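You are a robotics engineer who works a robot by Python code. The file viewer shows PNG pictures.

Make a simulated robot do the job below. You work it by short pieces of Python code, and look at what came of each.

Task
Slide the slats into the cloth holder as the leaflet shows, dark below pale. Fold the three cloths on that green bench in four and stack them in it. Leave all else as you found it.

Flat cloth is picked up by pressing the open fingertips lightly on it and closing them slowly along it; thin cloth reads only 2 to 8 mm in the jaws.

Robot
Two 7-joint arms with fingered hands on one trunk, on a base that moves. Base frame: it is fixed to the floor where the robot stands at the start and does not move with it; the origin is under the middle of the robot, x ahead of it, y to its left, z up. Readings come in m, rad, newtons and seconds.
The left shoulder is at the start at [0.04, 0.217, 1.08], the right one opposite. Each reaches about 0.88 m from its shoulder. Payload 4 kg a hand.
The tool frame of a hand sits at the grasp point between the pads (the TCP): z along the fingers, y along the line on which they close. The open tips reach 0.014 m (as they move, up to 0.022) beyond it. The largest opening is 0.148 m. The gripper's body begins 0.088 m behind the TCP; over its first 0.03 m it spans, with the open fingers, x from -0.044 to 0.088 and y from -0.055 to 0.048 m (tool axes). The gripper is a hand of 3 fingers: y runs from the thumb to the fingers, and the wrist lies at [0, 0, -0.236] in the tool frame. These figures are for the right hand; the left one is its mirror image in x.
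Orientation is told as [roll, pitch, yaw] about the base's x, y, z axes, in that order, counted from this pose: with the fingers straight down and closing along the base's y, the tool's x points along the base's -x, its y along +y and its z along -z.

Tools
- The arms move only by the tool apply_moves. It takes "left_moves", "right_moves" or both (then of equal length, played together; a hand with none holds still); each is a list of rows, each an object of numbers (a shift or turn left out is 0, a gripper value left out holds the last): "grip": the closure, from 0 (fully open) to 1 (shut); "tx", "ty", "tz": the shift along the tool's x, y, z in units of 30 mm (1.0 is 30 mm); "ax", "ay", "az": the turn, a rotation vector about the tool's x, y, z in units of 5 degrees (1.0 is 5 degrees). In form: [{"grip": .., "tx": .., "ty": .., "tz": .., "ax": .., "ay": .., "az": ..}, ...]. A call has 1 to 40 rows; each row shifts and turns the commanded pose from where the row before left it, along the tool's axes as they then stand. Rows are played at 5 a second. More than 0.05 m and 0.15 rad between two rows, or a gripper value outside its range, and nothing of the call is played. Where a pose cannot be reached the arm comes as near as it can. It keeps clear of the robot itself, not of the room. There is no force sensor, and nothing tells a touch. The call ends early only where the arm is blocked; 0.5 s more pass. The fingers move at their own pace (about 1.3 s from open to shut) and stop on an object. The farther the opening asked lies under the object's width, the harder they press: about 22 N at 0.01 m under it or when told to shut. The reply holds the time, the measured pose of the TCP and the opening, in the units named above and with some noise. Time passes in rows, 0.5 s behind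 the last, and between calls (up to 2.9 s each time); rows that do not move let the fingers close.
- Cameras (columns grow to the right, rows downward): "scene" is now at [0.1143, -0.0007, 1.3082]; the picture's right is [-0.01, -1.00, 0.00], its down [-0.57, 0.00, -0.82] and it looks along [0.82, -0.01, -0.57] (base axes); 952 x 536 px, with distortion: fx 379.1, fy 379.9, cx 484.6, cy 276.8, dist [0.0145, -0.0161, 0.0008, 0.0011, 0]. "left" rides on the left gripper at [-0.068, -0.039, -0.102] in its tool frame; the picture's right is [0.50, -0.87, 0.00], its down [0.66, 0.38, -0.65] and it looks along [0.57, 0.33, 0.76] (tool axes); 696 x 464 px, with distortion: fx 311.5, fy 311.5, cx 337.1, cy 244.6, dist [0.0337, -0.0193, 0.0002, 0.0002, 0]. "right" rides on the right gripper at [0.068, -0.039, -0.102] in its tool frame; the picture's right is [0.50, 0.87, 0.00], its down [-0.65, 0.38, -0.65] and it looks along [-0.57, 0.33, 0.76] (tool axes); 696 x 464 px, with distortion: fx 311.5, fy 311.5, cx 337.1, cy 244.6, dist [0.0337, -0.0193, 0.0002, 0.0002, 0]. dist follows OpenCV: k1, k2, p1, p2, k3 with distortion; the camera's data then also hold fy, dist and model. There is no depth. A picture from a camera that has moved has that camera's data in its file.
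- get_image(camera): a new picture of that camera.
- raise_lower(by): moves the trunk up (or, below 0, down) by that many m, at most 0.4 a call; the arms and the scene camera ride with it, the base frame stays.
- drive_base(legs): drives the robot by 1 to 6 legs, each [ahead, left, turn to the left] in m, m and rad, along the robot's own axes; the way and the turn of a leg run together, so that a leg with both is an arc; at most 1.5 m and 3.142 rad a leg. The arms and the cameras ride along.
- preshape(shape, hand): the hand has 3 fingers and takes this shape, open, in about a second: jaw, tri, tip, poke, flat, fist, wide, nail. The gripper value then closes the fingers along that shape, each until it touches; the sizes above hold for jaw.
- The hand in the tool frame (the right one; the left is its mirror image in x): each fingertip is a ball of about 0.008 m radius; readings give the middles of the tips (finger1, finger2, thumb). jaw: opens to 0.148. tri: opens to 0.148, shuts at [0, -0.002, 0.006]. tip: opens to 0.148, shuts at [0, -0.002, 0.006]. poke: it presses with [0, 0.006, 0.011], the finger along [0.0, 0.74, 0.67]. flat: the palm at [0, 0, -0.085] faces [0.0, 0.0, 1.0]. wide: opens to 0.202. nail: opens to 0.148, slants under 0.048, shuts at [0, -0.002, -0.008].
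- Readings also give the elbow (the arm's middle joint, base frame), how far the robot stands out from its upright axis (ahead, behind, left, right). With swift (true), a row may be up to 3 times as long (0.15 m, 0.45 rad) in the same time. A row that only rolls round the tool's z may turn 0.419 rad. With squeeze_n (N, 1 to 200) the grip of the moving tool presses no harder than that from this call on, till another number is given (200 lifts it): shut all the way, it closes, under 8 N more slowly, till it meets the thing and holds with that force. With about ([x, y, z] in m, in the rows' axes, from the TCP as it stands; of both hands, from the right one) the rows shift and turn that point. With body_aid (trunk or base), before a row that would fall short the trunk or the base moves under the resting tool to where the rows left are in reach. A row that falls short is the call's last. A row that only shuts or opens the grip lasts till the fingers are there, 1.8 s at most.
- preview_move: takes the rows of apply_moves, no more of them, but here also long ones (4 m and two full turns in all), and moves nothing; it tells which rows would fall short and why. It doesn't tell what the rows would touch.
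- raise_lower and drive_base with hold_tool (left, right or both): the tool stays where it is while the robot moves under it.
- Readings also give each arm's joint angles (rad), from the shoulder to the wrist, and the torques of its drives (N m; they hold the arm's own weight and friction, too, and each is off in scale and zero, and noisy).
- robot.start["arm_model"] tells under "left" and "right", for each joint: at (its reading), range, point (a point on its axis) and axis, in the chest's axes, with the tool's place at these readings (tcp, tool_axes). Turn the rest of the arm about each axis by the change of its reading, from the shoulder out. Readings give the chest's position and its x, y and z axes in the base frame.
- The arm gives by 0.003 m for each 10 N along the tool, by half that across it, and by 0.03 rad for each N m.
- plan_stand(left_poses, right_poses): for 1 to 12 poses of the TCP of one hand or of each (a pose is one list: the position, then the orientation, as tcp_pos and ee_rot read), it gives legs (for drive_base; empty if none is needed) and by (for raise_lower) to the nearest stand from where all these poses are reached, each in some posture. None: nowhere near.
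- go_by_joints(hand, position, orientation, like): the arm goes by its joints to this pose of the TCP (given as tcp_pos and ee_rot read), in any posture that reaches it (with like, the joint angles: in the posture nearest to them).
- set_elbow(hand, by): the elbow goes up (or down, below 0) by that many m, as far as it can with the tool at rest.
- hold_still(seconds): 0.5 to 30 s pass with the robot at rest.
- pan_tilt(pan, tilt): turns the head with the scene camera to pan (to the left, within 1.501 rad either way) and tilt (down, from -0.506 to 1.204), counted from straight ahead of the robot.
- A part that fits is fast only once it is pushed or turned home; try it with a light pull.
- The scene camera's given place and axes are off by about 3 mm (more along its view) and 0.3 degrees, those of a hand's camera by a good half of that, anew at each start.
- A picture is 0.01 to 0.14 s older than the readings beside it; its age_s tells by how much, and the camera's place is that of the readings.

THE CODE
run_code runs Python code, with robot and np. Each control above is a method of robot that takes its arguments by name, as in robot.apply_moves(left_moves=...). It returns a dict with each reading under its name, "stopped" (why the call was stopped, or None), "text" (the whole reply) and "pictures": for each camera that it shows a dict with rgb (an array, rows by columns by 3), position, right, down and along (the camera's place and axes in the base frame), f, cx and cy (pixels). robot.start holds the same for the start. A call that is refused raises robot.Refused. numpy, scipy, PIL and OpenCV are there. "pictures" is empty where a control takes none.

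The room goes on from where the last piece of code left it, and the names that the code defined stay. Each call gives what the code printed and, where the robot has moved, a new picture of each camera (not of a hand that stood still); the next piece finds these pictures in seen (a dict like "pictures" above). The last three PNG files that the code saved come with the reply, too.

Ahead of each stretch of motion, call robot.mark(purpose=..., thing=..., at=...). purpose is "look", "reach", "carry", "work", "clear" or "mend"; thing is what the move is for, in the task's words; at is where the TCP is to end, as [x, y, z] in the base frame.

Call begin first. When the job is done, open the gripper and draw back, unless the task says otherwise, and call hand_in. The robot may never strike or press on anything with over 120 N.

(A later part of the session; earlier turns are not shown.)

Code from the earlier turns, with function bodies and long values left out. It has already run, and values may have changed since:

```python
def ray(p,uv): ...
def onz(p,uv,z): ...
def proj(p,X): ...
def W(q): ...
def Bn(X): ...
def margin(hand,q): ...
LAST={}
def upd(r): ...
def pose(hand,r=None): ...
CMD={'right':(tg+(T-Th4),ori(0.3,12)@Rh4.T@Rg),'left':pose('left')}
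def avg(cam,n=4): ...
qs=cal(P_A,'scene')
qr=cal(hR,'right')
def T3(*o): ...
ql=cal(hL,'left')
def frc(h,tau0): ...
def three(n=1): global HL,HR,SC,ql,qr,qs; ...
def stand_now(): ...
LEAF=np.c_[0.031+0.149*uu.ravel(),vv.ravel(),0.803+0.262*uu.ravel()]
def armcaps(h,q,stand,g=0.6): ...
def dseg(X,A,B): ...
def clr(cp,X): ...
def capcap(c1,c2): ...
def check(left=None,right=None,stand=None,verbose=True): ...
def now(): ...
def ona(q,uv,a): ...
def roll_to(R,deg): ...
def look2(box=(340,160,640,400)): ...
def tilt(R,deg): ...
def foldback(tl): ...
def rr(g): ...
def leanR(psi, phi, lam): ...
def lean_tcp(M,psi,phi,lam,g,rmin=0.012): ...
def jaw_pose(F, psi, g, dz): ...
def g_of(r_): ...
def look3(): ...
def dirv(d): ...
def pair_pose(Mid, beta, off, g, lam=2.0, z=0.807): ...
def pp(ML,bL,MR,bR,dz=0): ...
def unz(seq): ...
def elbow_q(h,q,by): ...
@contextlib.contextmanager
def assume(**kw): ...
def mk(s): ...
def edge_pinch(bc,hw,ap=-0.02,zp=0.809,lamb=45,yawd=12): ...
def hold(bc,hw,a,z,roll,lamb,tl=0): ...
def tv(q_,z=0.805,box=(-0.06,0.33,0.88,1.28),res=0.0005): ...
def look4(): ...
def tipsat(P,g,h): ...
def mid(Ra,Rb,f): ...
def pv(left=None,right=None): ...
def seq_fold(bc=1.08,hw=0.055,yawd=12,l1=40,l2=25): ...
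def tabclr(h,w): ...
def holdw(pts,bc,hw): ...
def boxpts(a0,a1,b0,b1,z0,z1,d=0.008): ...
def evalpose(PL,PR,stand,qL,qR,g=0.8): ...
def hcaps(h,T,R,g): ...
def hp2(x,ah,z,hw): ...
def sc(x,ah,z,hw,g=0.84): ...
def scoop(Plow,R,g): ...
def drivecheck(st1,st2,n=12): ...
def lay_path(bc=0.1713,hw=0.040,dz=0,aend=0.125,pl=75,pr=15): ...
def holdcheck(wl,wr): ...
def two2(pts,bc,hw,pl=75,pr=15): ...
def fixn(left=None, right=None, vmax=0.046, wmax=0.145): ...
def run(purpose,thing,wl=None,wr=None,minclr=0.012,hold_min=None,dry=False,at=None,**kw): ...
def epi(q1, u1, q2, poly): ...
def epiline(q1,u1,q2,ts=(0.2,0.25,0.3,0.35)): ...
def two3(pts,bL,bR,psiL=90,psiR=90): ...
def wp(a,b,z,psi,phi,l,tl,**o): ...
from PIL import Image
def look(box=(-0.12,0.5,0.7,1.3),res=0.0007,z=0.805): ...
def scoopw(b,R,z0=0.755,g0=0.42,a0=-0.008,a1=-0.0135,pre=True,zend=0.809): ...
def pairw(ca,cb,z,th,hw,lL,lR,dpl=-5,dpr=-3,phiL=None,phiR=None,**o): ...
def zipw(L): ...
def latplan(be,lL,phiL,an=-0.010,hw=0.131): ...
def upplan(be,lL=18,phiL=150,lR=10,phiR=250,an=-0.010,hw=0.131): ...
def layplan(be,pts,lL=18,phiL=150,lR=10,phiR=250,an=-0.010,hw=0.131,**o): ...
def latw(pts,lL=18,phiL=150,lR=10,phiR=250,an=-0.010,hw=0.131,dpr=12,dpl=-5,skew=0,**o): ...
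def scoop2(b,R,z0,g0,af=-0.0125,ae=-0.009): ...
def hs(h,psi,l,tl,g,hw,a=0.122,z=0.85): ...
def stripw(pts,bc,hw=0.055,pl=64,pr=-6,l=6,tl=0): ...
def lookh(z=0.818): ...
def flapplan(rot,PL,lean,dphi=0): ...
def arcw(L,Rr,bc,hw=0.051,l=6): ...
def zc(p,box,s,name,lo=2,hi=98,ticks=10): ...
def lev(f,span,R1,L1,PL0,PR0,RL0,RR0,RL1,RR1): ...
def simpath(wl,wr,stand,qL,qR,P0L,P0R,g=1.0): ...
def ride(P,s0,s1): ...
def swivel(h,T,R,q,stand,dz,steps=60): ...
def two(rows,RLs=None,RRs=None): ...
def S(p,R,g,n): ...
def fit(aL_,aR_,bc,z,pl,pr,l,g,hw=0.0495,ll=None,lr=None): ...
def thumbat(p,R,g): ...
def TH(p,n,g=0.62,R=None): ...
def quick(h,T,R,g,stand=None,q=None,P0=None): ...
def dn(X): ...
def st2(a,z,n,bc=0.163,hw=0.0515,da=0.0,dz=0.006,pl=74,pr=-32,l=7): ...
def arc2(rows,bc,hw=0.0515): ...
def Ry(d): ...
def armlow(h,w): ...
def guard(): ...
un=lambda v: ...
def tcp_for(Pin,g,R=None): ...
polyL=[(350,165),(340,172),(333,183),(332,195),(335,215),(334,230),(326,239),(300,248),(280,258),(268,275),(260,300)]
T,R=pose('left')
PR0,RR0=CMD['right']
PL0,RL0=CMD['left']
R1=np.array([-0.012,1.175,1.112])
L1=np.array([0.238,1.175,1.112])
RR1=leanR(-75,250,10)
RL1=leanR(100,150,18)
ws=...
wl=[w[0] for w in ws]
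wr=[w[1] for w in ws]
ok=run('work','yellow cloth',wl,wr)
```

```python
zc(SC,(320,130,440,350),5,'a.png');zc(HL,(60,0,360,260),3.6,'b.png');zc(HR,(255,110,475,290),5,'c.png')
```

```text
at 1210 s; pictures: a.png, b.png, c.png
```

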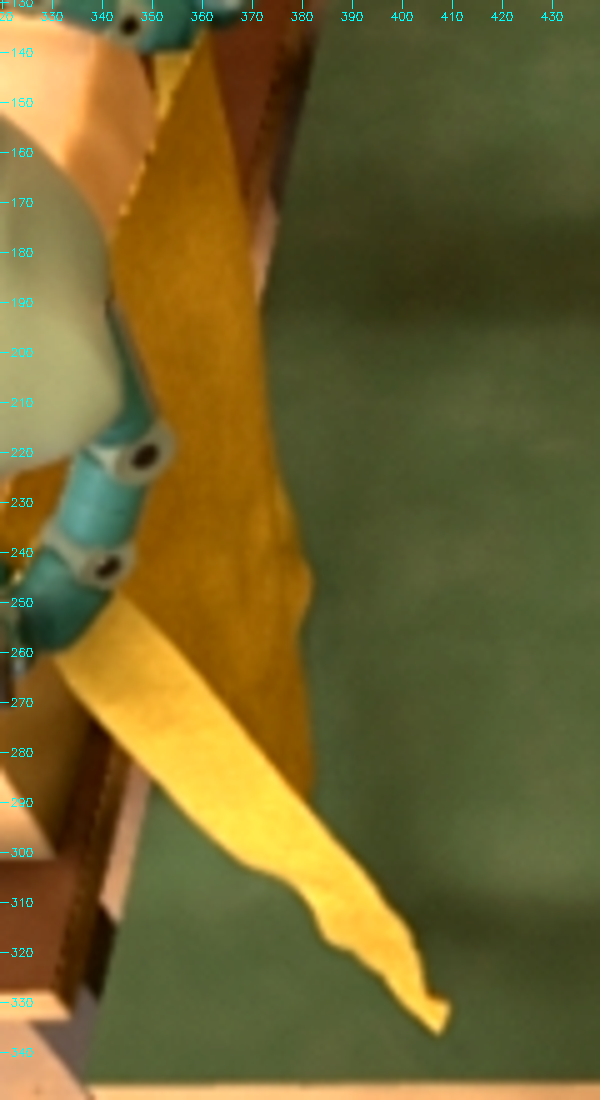

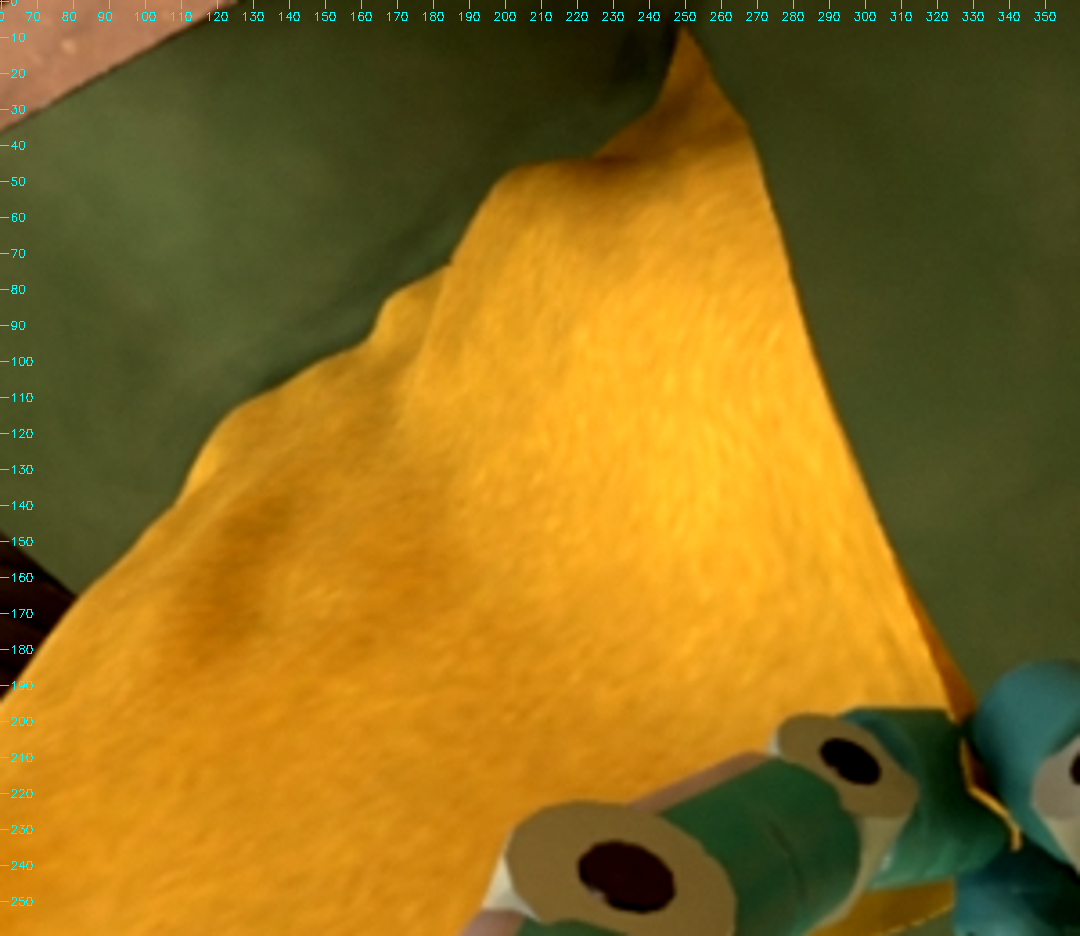

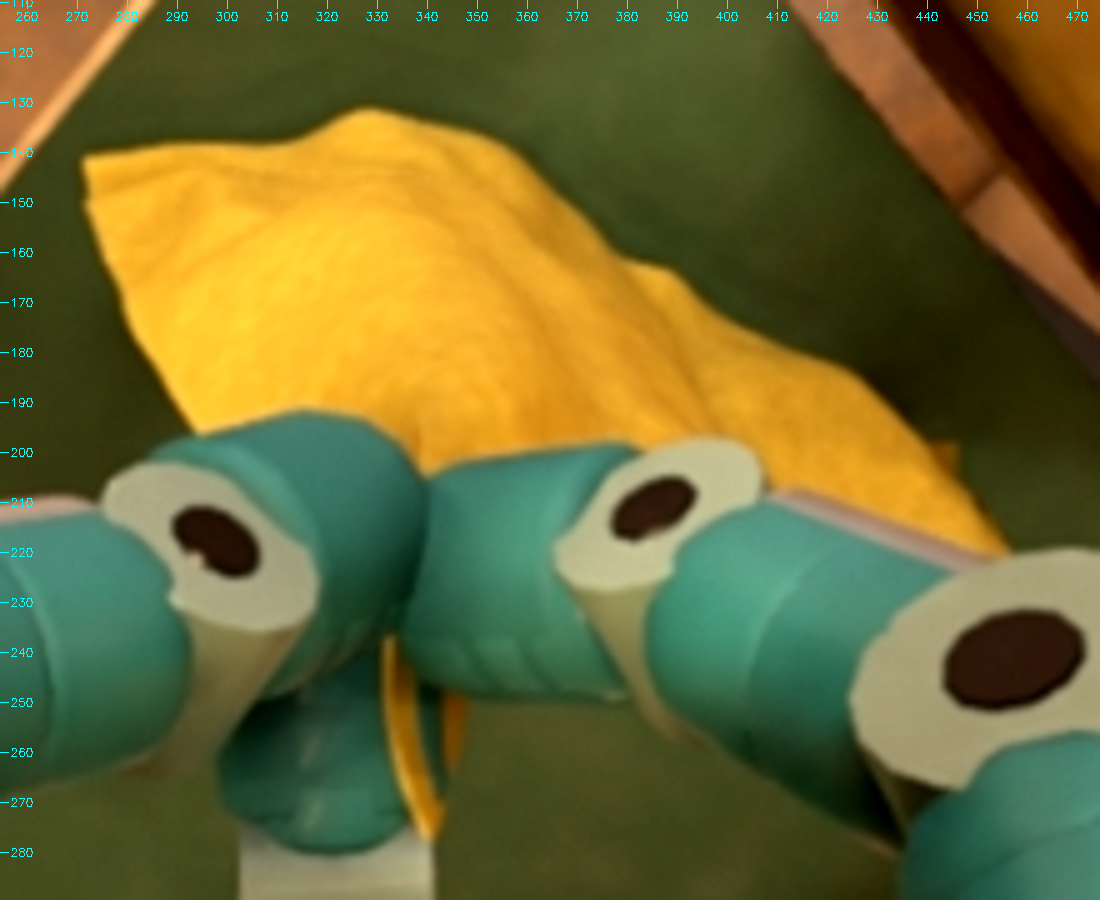

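```python
N,e=T3((qs,(407.5,336)),(qr,(271.3,141)));print('near',N,e,np.linalg.norm(N-pose('right')[0]))
F,e=T3((ql,(248.5,7)),(qr,(446,198)));print('far',F,e,np.linalg.norm(F-pose('left')[0]),proj(qs,W(F)))
polyR=[(271.3,141),(290,138),(312,138),(328,131.5),(355,139),(378,160),(388,164),(400,174),(425,185),(440,198)]
for u in [(242,30),(225,43),(200,48),(185,73),(167,83),(160,96),(125,113),(109,140)]: print(u,epi(ql,u,qr,polyR))
# far side hem
for u in [(267,34),(280,80),(295,125),(310,160)]: print('side',u,epi(ql,u,qs,[(360,137),(368,170),(373,210),(382,245),(379,256)]),Bn(ray(ql,np.array(u,float))*0+onz(ql,u,0.9)).round(3))
# top hem
print([ (u,epi(ql,u,qs,[(360,137),(350,158),(342,178),(325,215)])) for u in [(130,326),(60,355),(0,376)]])
```

```text
near [0.0012 1.1119 0.8362] [array([-0.1,  0.2]), array([0.1, 0.3])] 0.28213826928533925
far [0.2524 1.2125 0.8232] [array([-0.8, -1.2]), array([-0.5,  0.6])] 0.2901634615904813 [376.1085 235.7847]
(242, 30) (array([0.2363, 1.0988, 0.2515]), np.float64(0.0))
(225, 43) (array([0.1925, 1.1179, 0.3978]), np.float64(0.1))
(200, 48) (array([0.1964, 1.2059, 0.8553]), np.float64(0.0))
(185, 73) (array([0.1282, 1.1478, 0.621 ]), np.float64(0.1))
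(167, 83) (array([0.1484, 1.1902, 0.8365]), np.float64(0.0))
(160, 96) (array([0.0952, 1.1522, 0.6954]), np.float64(0.1))
(125, 113) (array([0.0908, 1.1811, 0.8239]), np.float64(0.0))
(109, 140) (array([0.0519, 1.163 , 0.8126]), np.float64(0.1))
side (267, 34) (array([0.2545, 1.2006, 0.8955]), np.float64(0.1)) [0.254 1.202 0.9  ]
side (280, 80) (array([0.2461, 1.188 , 0.9656]), np.float64(0.2)) [0.248 1.167 0.9  ]
side (295, 125) (array([0.2413, 1.1785, 1.0173]), np.float64(0.2)) [0.243 1.125 0.9  ]
side (310, 160) (array([0.2399, 1.1754, 1.0556]), np.float64(0.2)) [0.242 1.083 0.9  ]
[((130, 326), (array([0.1374, 1.1721, 1.1066]), np.float64(0.1))), ((60, 355), (array([0.1064, 1.1753, 1.1069]), np.float64(0.4))), ((0, 376), (array([0.0796, 1.1786, 1.1057]), np.float64(0.2)))]
at 1210 s; pictures: none, as the robot has not moved
```

```python
aR,aL=-0.012,0.238
RR1=leanR(-97,250,10);RL1=leanR(80,150,18)
wl,wr=two([((1.192,1.108),(1.197,1.103),dict(n=4))])
ok=run('work','yellow cloth',wl,wr)
if ok:
    upd(robot.hold_still(seconds=0.8));three(3)
zc(SC,(290,130,440,360),5,'a.png');Image.fromarray(HL['rgb']).save('b.png');zc(HR,(200,80,500,290),3.6,'c.png')
```

```text
4 rows; min {'L-tote': (0.159, 3), 'L-leaf': (0.354, 0), 'R-leaf': (0.307, 0), 'R-tote': (0.186, 3), 'L-R': (0.058, 3), 'ikL': (-0.0, 3), 'ikR': (-0.0, 1), 'jmL': (0.3, 0), 'jmR': (0.107, 3)} q [ 2.02  0.57 -2.26  1.38 -1.42  1.1   0.15] [ 1.87 -0.29 -1.73  1.42  2.24 -1.45  2.22]
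left [0.2388 1.1941 1.1068] [-17.     6.08  79.14] gap 0.0001 q [ 2.02  0.59 -2.23  1.41 -1.47  1.13  0.17]
   err mm [ 0.8  2.1 -1.2] deg [-0.01 -0.02  0.05]
right [-0.0143  1.1959  1.104 ] [  2.36   9.91 -96.96] gap 0.008 q [ 1.89 -0.29 -1.73  1.45  2.23 -1.44  2.24]
   err mm [-2.3 -1.1  1. ] deg [ 0.16 -0.11 -0.17]
at 1213 s; pictures: scene, right, left, a.png, b.png, c.png
```

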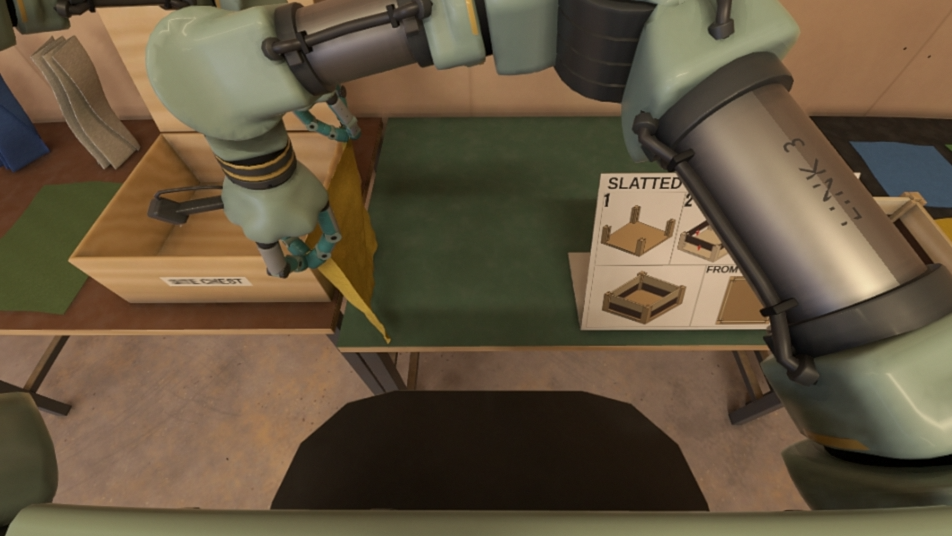

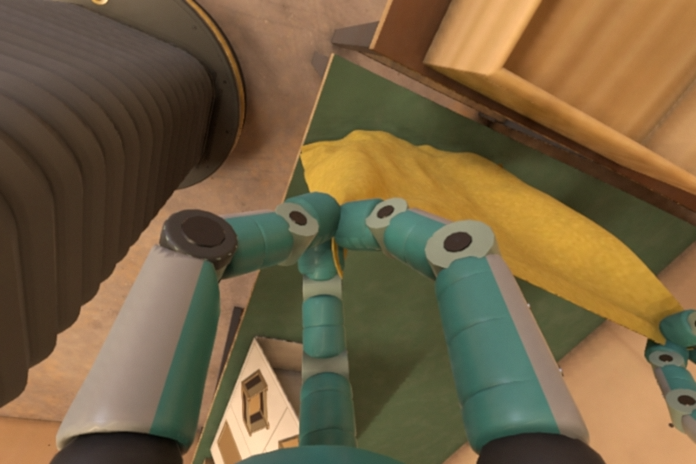

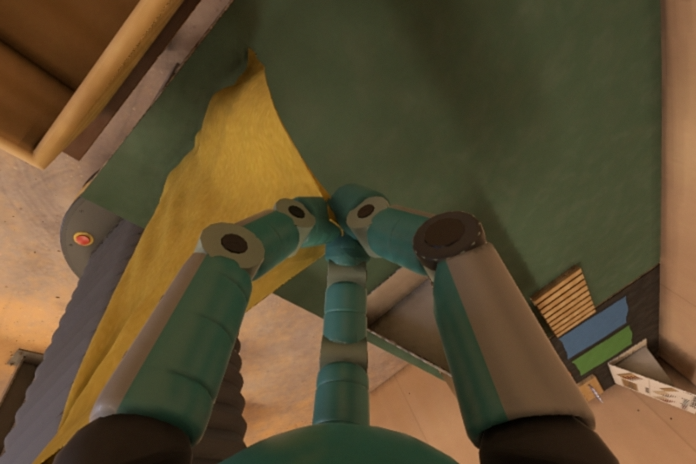

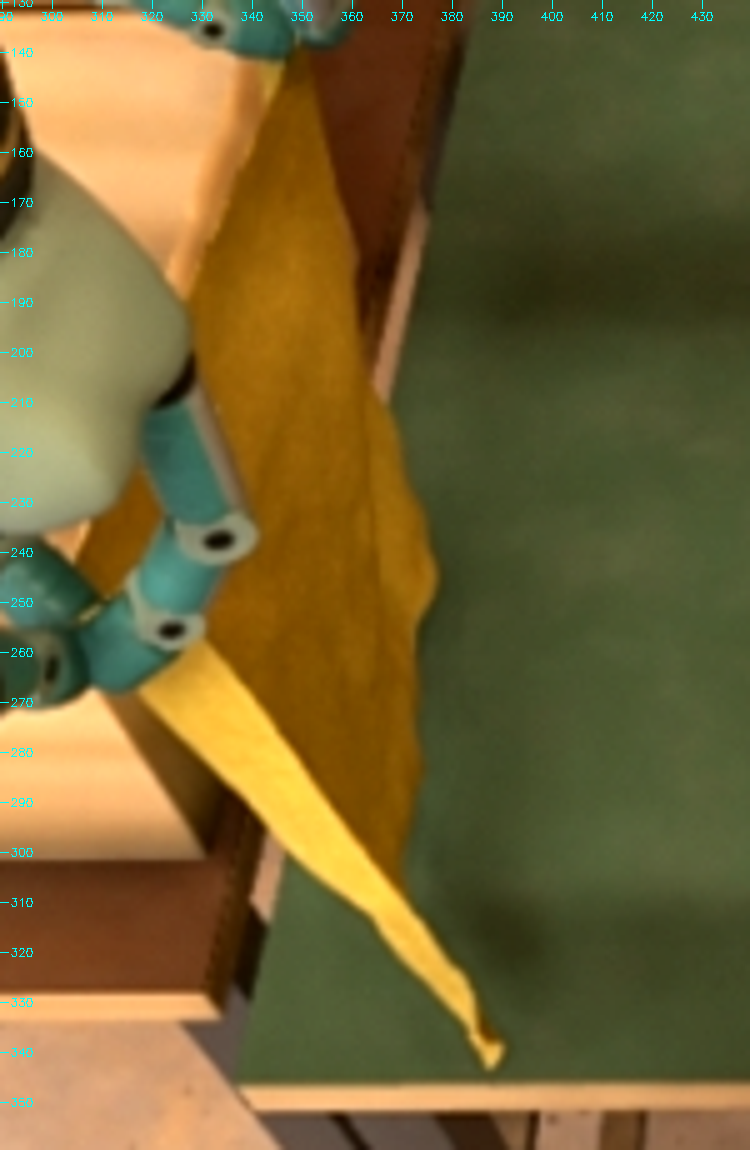

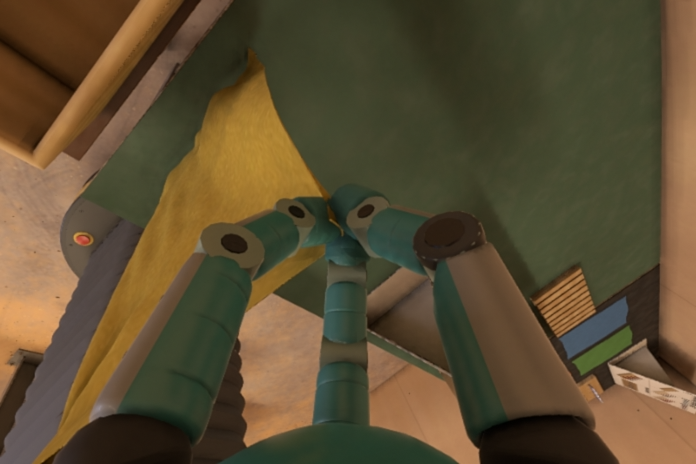

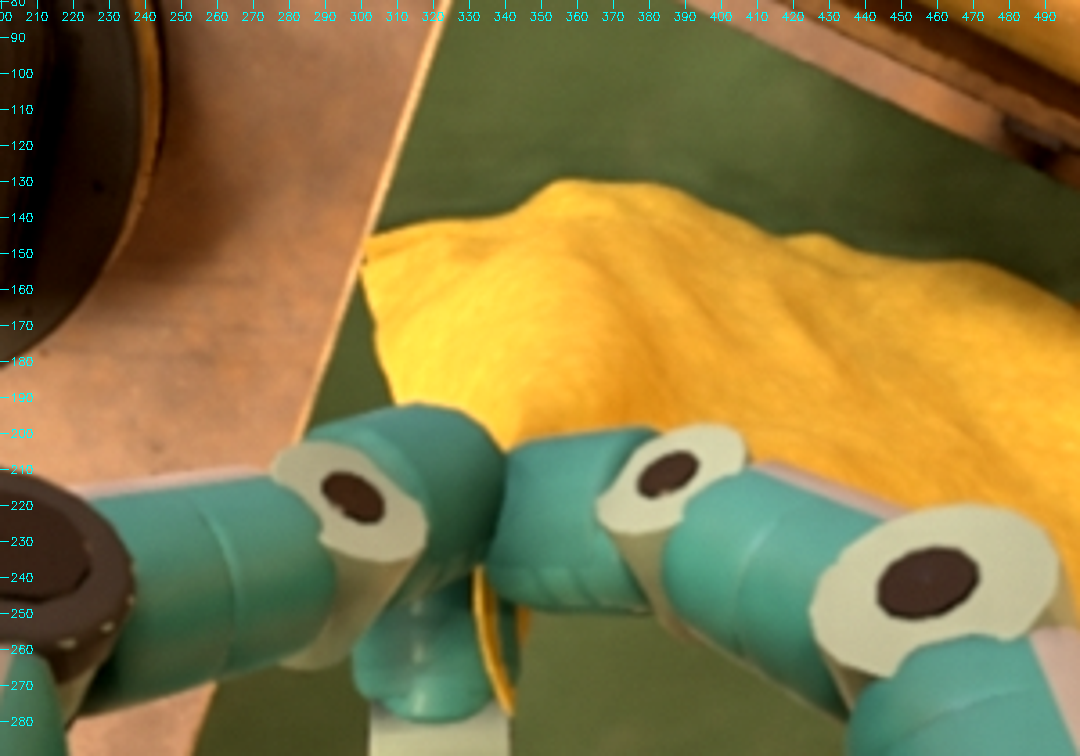

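```python
N,e=T3((qs,(387.7,343)),(qr,(302,145.5)));print('near',N,e,np.linalg.norm(N-pose('right')[0]))
TL=pose('left')[0]
for z in (0.815,0.82,0.825):
    X=Bn(onz(ql,(248.5,48),z));print(X.round(3),np.linalg.norm(X-TL).round(3),proj(qs,W(X)).round(1))
for u in [(335,140),(355,130),(385,131),(425,145),(470,152)]: print(u,Bn(onz(qr,u,0.822)).round(3))
```

```text
near [-0.0046  1.1508  0.8204] [array([ 0.2, -0.2]), array([-0.3, -0.4])] 0.2873333697365585
[0.259 1.222 0.815] 0.294 [373.2 236.1]
[0.259 1.223 0.82 ] 0.289 [372.4 234.7]
[0.259 1.224 0.825] 0.284 [371.6 233.2]
(335, 140) [0.031 1.172 0.822]
(355, 130) [0.05  1.191 0.822]
(385, 131) [0.086 1.204 0.822]
(425, 145) [0.143 1.207 0.822]
(470, 152) [0.206 1.221 0.822]
at 1213 s; pictures: none, as the robot has not moved
```

```python
RR1=leanR(-92,250,10);RL1=leanR(82,150,18)
aR,aL=-0.0125,0.2385
wl,wr=two([((1.165,1.086),(1.165,1.082),dict(n=2)),((1.12,1.074),(1.115,1.070),dict(n=3)),((1.07,1.058),(1.062,1.054),dict(n=3))])
ok=run('work','yellow cloth',wl,wr)
zc(SC,(320,130,480,360),5,'a.png');Image.fromarray(HL['rgb']).save('b.png');Image.fromarray(HR['rgb']).save('c.png')
```

```text
8 rows; min {'L-tote': (0.157, 1), 'L-leaf': (0.242, 7), 'R-leaf': (0.263, 7), 'R-tote': (0.186, 0), 'L-R': (0.065, 0), 'ikL': (-0.0, 0), 'ikR': (-0.0, 0), 'jmL': (0.346, 0), 'jmR': (0.151, 0)} q [ 1.9   0.34 -2.2   1.37 -1.52  1.01  0.49] [ 1.8   0.06 -1.81  1.89  2.01 -1.35  2.23]
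left [0.2379 1.0706 1.0556] [-16.46   6.66  80.87] gap 0.0001 q [ 1.91  0.36 -2.19  1.4  -1.54  1.02  0.5 ]
   err mm [-0.6  0.6 -2.4] deg [ 0.04  0.3  -0.19]
right [-0.0154  1.061   1.0535] [  3.34   9.78 -91.98] gap 0.008 q [ 1.82  0.06 -1.81  1.93  1.99 -1.34  2.26]
   err mm [-2.9 -1.  -0.5] deg [ 0.27 -0.23 -0.27]
at 1215 s; pictures: scene, right, left, a.png, b.png, c.png
```

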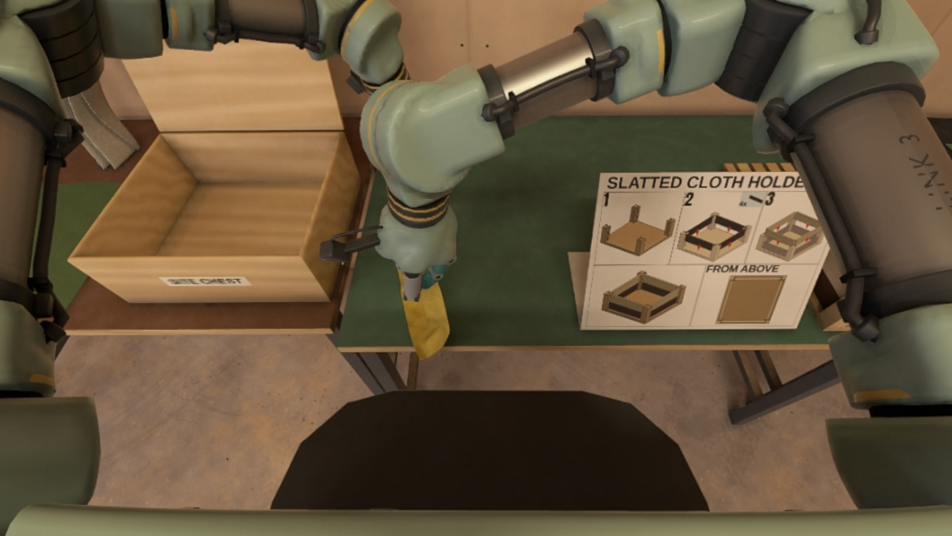

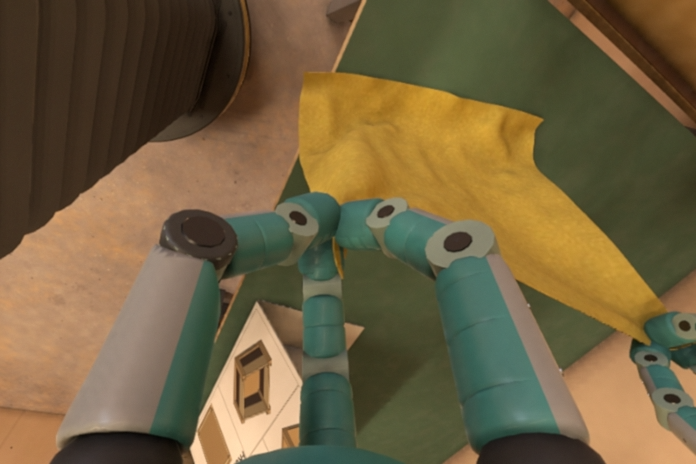

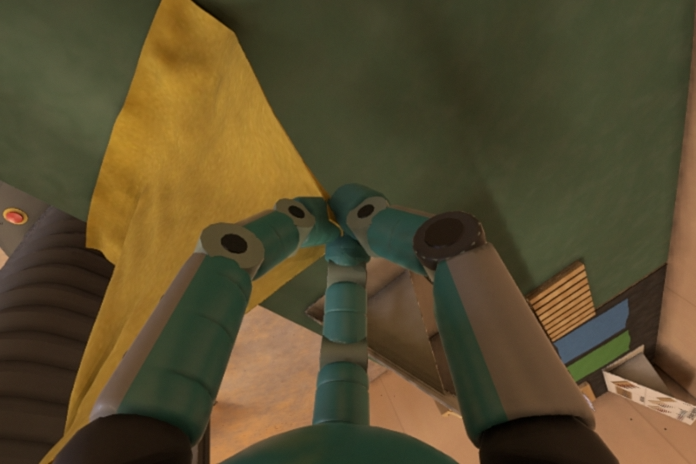

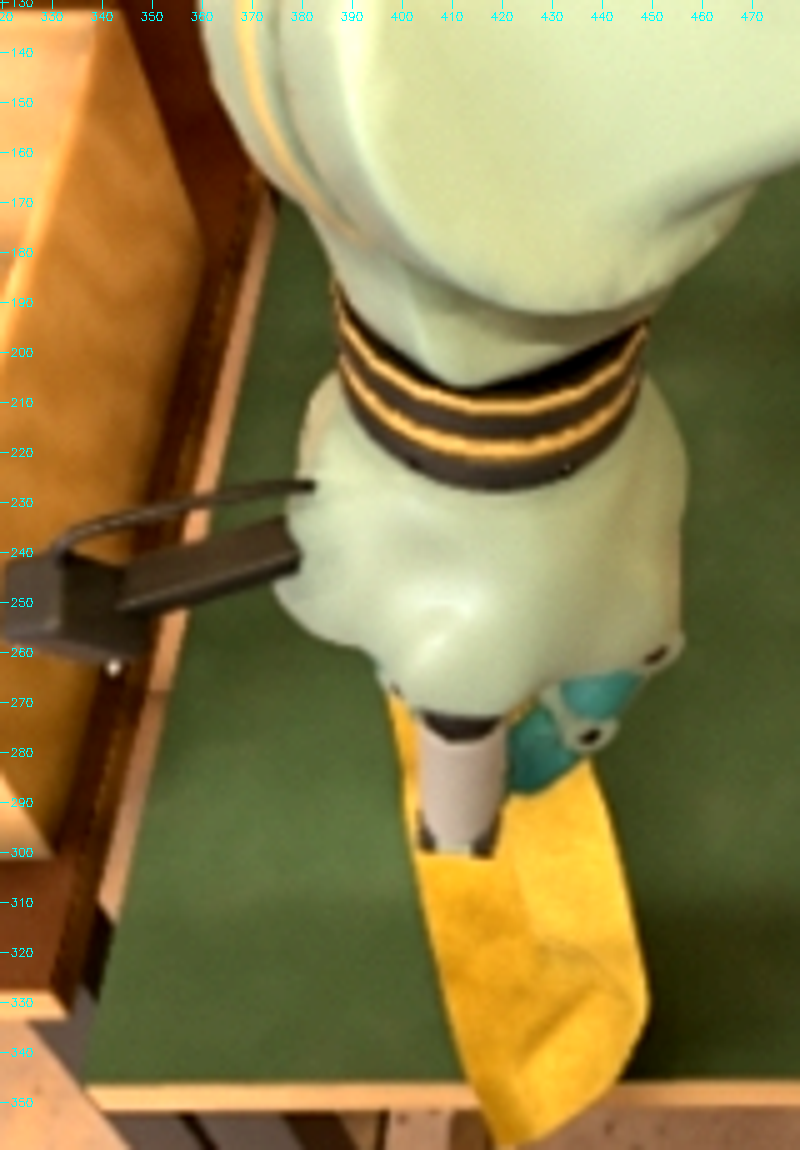

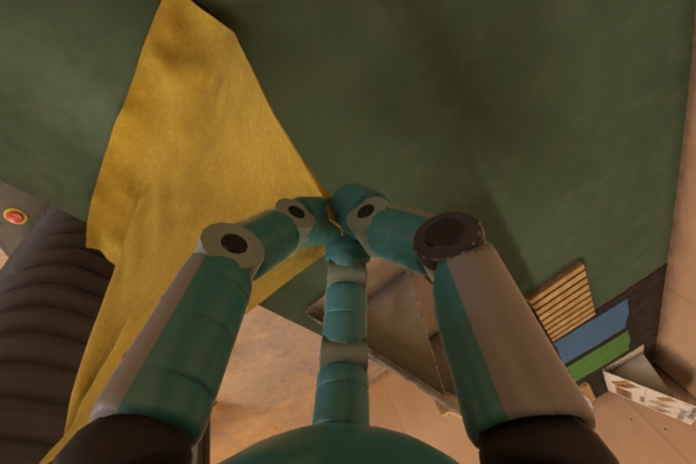

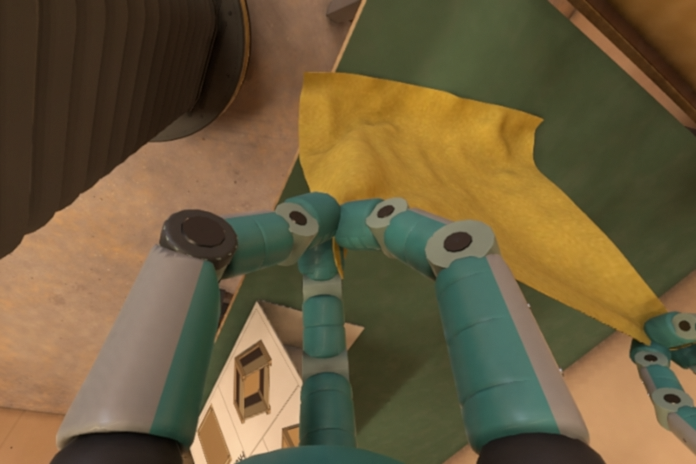

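```python
print(T3((qs,(420,358.5)),(qr,(304,72))),T3((ql,(87,247)),(qr,(304,72))))
for u in [(304,72),(340,72),(400,82),(470,98),(543,119),(535,135),(534,160)]: print(u,Bn(onz(qr,u,0.804)).round(3))
for u in [(87,247),(92,195),(115,120),(160,0),(195,0),(235,33)]: print('L',u,Bn(onz(ql,u,0.804)).round(3))
```

```text
(array([-0.0289,  1.0907,  0.8012]), [array([-0.3,  0.2]), array([0.2, 0.8])]) (array([-0.0291,  1.0896,  0.8016]), [array([-1.6, -0.6]), array([-0.5,  1.8])])
(304, 72) [-0.03   1.091  0.804]
(340, 72) [0.003 1.108 0.804]
(400, 82) [0.064 1.128 0.804]
(470, 98) [0.145 1.151 0.804]
(543, 119) [0.243 1.174 0.804]
(535, 135) [0.249 1.156 0.804]
(534, 160) [0.273 1.133 0.804]
L (87, 247) [-0.027  1.088  0.804]
L (92, 195) [0.036 1.117 0.804]
L (115, 120) [0.118 1.142 0.804]
L (160, 0) [0.226 1.169 0.804]
L (195, 0) [0.247 1.153 0.804]
L (235, 33) [0.254 1.117 0.804]
at 1215 s; pictures: none, as the robot has not moved
```

```python
st=stand_now()
for be in (1.13,1.10,1.09):
    bR=be-0.147+0.018
    for nm,p,R,g in (('side',(-0.058,bR-0.036,0.756),leanR(-6,264,50),0.33),('under',(-0.008,bR-0.037,0.755),leanR(-6,264,50),0.33),('shut',(-0.018,bR,0.811),leanR(-6,264,50),1.0)):
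        q,e,c=quick('right',scoop(p,R,g),R,g);print(be,nm,round(e,4),clr(c,LEAF).round(3),margin('right',q).min().round(2))
wl,wr=two([((0.99,1.052),(0.99,1.05),dict(n=3)),((0.95,0.99),(0.95,0.988),dict(n=3)),((0.90,0.925),(0.90,0.923),dict(n=3))])
run('work','yellow cloth',wl,wr,dry=True)
```

```text
1.13 side 0.0001 0.105 0.46
1.13 under 0.0001 0.062 0.44
1.13 shut 0.0001 0.083 0.46
1.1 side 0.0001 0.094 0.45
1.1 under 0.0001 0.055 0.41
1.1 shut 0.0001 0.075 0.44
1.09 side 0.0001 0.09 0.45
1.09 under 0.0001 0.05 0.4
1.09 shut 0.0001 0.071 0.43
9 rows; min {'L-tote': (0.215, 0), 'L-leaf': (0.084, 8), 'R-leaf': (0.102, 8), 'R-tote': (0.259, 0), 'L-R': (0.085, 8), 'ikL': (-0.0, 8), 'ikR': (-0.0, 8), 'jmL': (0.312, 8), 'jmR': (0.383, 7)} q [ 1.58 -0.09 -2.19  0.95 -1.59  0.93  0.66] [ 1.52  0.49 -1.98  2.12  1.56 -1.27  2.12]
dry ok
at 1215 s; pictures: scene
```

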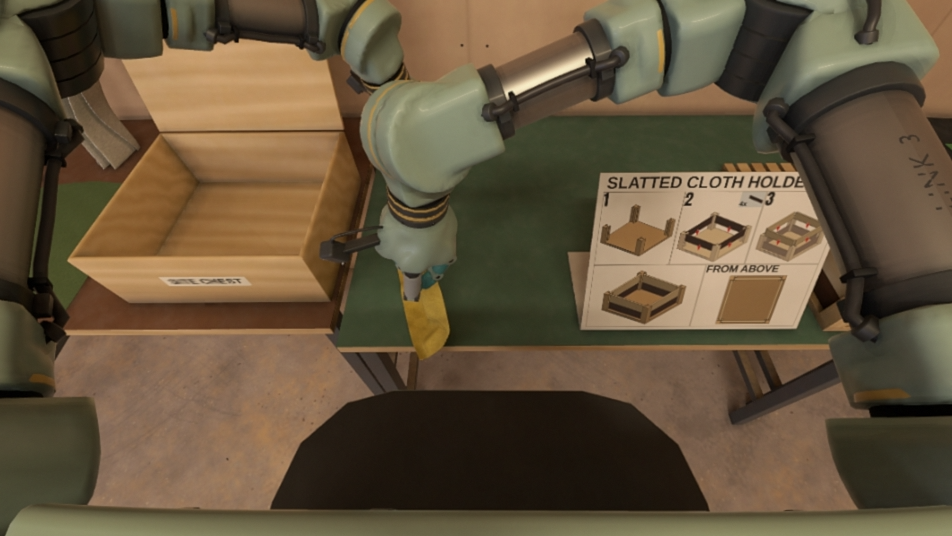

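```python
wl,wr=two([((0.992,1.052),(1.01,1.04),dict(n=4))])
ok=run('work','yellow cloth',wl,wr)
Image.fromarray(np.hstack([tv(q,z=0.804,box=(-0.08,0.33,0.86,1.24),res=0.0007) for q in(qs,ql,qr)])).save('b.png')
```

```text
4 rows; min {'L-tote': (0.21, 0), 'L-leaf': (0.164, 3), 'R-leaf': (0.22, 3), 'R-tote': (0.249, 0), 'L-R': (0.08, 3), 'ikL': (-0.0, 0), 'ikR': (-0.0, 0), 'jmL': (0.383, 0), 'jmR': (0.491, 0)} q [ 1.86  0.18 -2.16  1.28 -1.54  1.03  0.59] [ 1.78  0.19 -1.85  2.02  1.93 -1.33  2.22]
left [0.2371 0.9912 1.0495] [-16.43   6.64  80.82] gap 0.0001 q [ 1.88  0.18 -2.16  1.31 -1.54  1.04  0.6 ]
   err mm [-1.4 -0.8 -2.5] deg [ 0.06  0.33 -0.23]
right [-0.0133  1.0095  1.0398] [  3.3    9.85 -91.98] gap 0.008 q [ 1.78  0.21 -1.83  2.05  1.92 -1.34  2.26]
   err mm [-0.8 -0.5 -0.2] deg [ 0.34 -0.19 -0.27]
at 1217 s; pictures: scene, right, left, b.png
```

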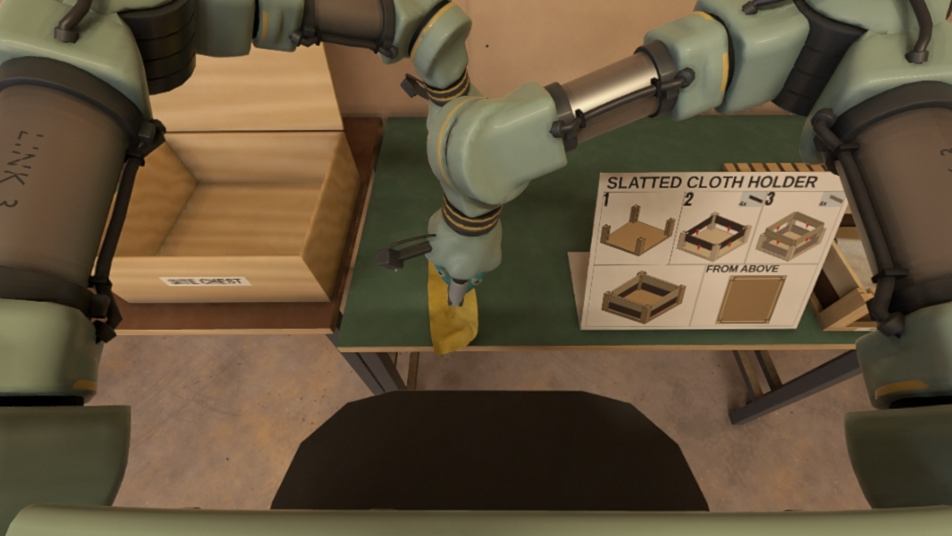

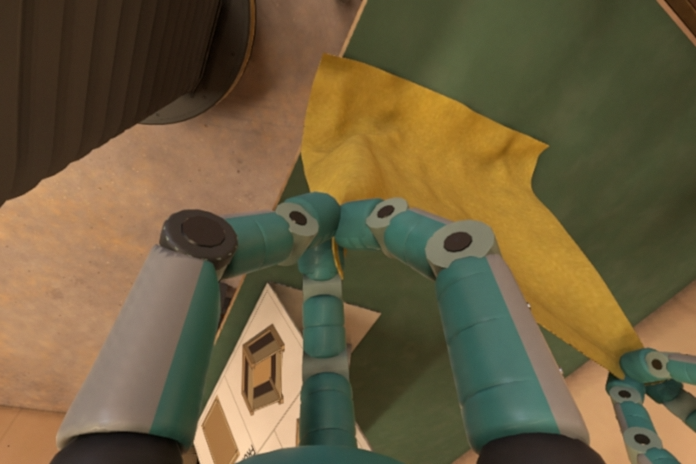

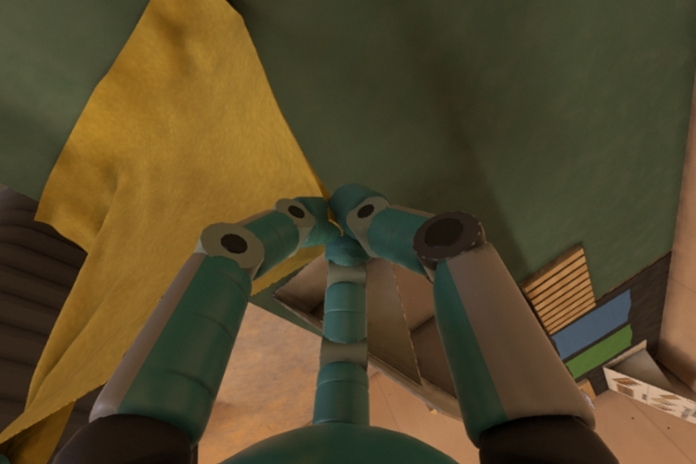

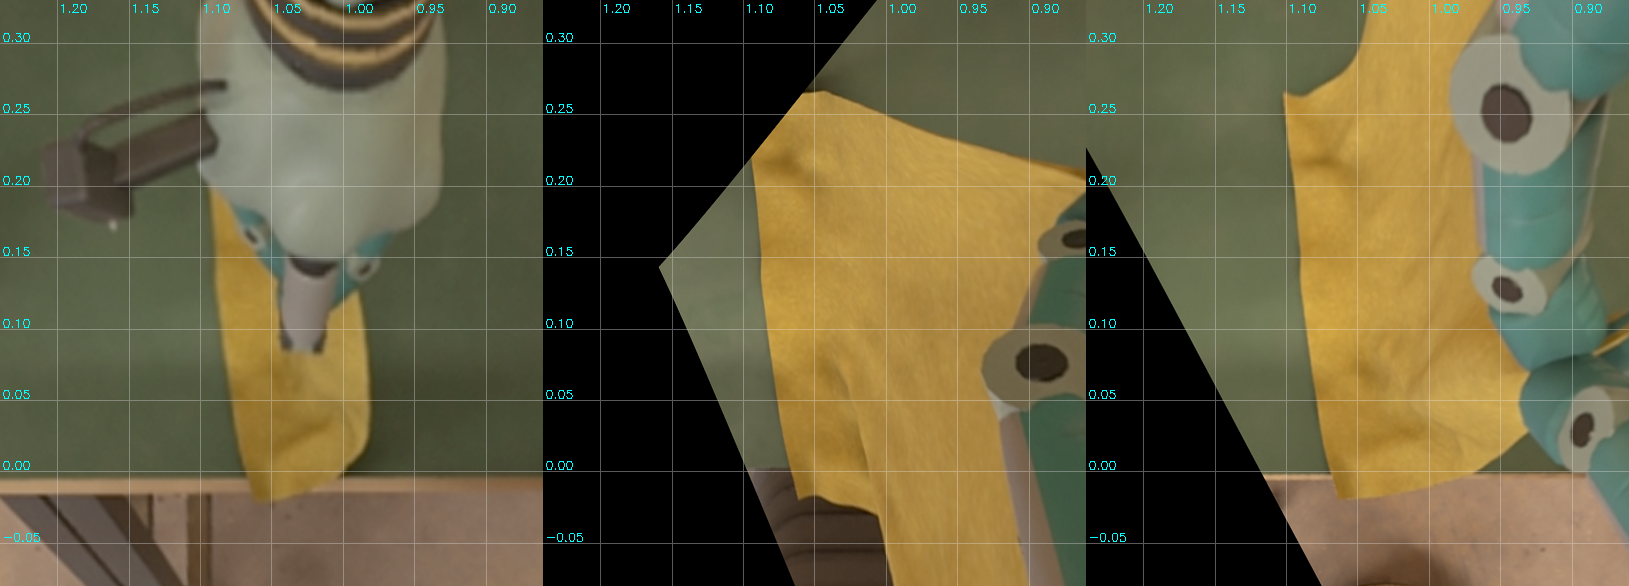

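```python
aR,aL=-0.0225,0.227
wl,wr=two([((0.972,1.046),(1.002,1.032),dict(n=2)),((0.94,1.018),(0.965,1.005),dict(n=2))])
ok=run('work','yellow cloth',wl,wr)
Image.fromarray(np.hstack([tv(q,z=0.804,box=(-0.08,0.33,0.82,1.2),res=0.0007) for q in(qs,ql,qr)])).save('b.png')
```

```text
4 rows; min {'L-tote': (0.265, 0), 'L-leaf': (0.11, 3), 'R-leaf': (0.181, 3), 'R-tote': (0.278, 0), 'L-R': (0.075, 1), 'ikL': (-0.0, 0), 'ikR': (-0.0, 1), 'jmL': (0.399, 3), 'jmR': (0.382, 3)} q [ 1.8   0.07 -2.17  1.24 -1.58  1.    0.7 ] [ 1.7   0.31 -1.89  2.13  1.8  -1.32  2.25]
left [0.2259 0.9391 1.0168] [-16.66   6.53  81.26] gap 0.0001 q [ 1.82  0.07 -2.17  1.27 -1.6   1.    0.74]
   err mm [-1.1 -0.9 -1.2] deg [0.13 0.08 0.23]
right [-0.0248  0.9629  1.0051] [  3.42   9.87 -92.  ] gap 0.0079 q [ 1.72  0.32 -1.9   2.17  1.78 -1.32  2.29]
   err mm [-2.3 -2.1  0.1] deg [ 0.36 -0.31 -0.31]
at 1218 s; pictures: scene, right, left, b.png
```

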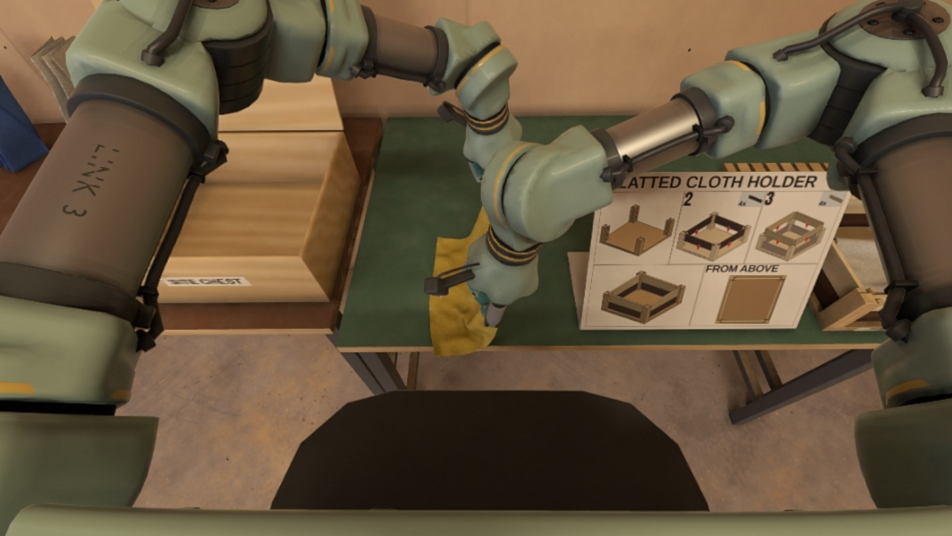

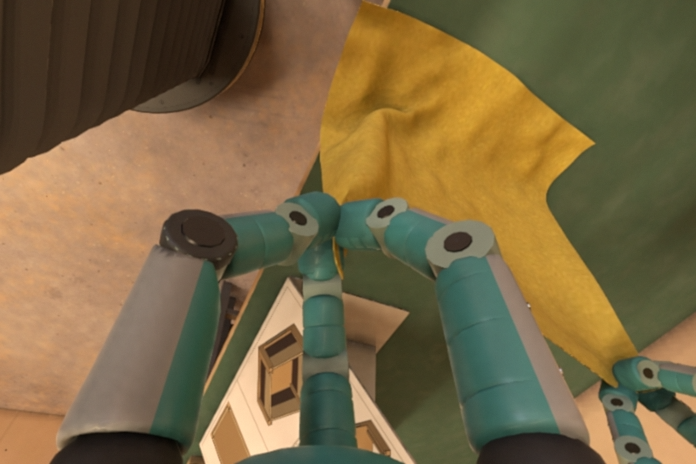

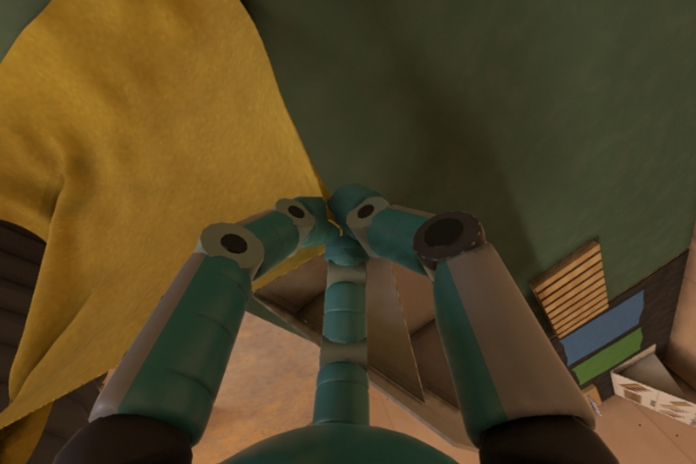

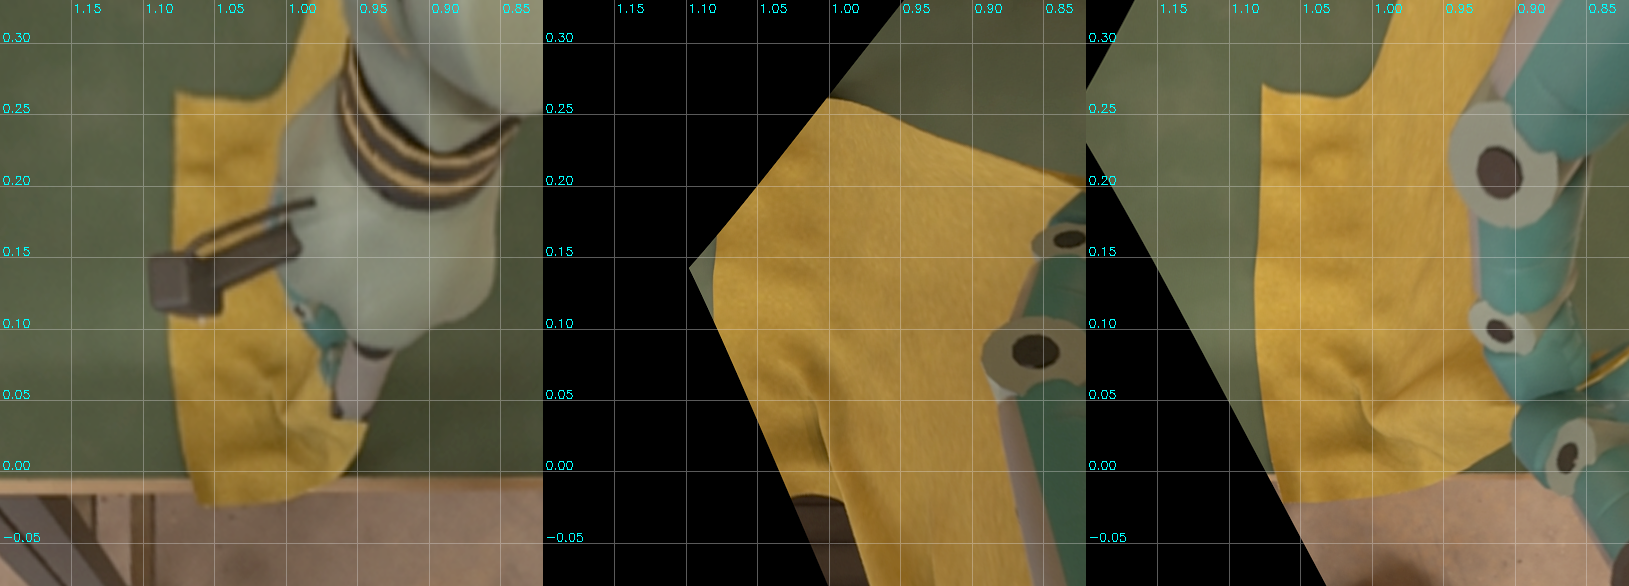

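```python
aR,aL=-0.024,0.227
wl,wr=two([((0.915,0.982),(0.905,0.982),dict(n=3)),((0.878,0.93),(0.862,0.928),dict(n=3))])
ok=run('work','yellow cloth',wl,wr)
Image.fromarray(np.hstack([tv(q,z=0.804,box=(-0.08,0.33,0.80,1.18),res=0.0007) for q in(qs,ql,qr)])).save('b.png')
```

```text
6 rows; min {'L-tote': (0.29, 0), 'L-leaf': (0.06, 5), 'R-leaf': (0.097, 5), 'R-tote': (0.319, 0), 'L-R': (0.08, 0), 'ikL': (-0.0, 5), 'ikR': (-0.0, 5), 'jmL': (0.275, 5), 'jmR': (0.289, 3)} q [ 1.59 -0.13 -2.19  0.97 -1.61  0.95  0.71] [ 1.53  0.61 -1.99  2.21  1.55 -1.28  2.08]
left [0.2274 0.8787 0.9265] [-16.69   6.51  81.27] gap 0.0001 q [ 1.6  -0.12 -2.19  1.   -1.63  0.95  0.74]
   err mm [ 0.4  0.7 -3.5] deg [0.14 0.05 0.24]
right [-0.0274  0.8596  0.9262] [  3.23   9.99 -92.01] gap 0.0079 q [ 1.54  0.61 -2.    2.24  1.52 -1.28  2.12]
   err mm [-3.4 -2.4 -1.8] deg [ 0.48 -0.12 -0.29]
at 1220 s; pictures: scene, right, left, b.png
```

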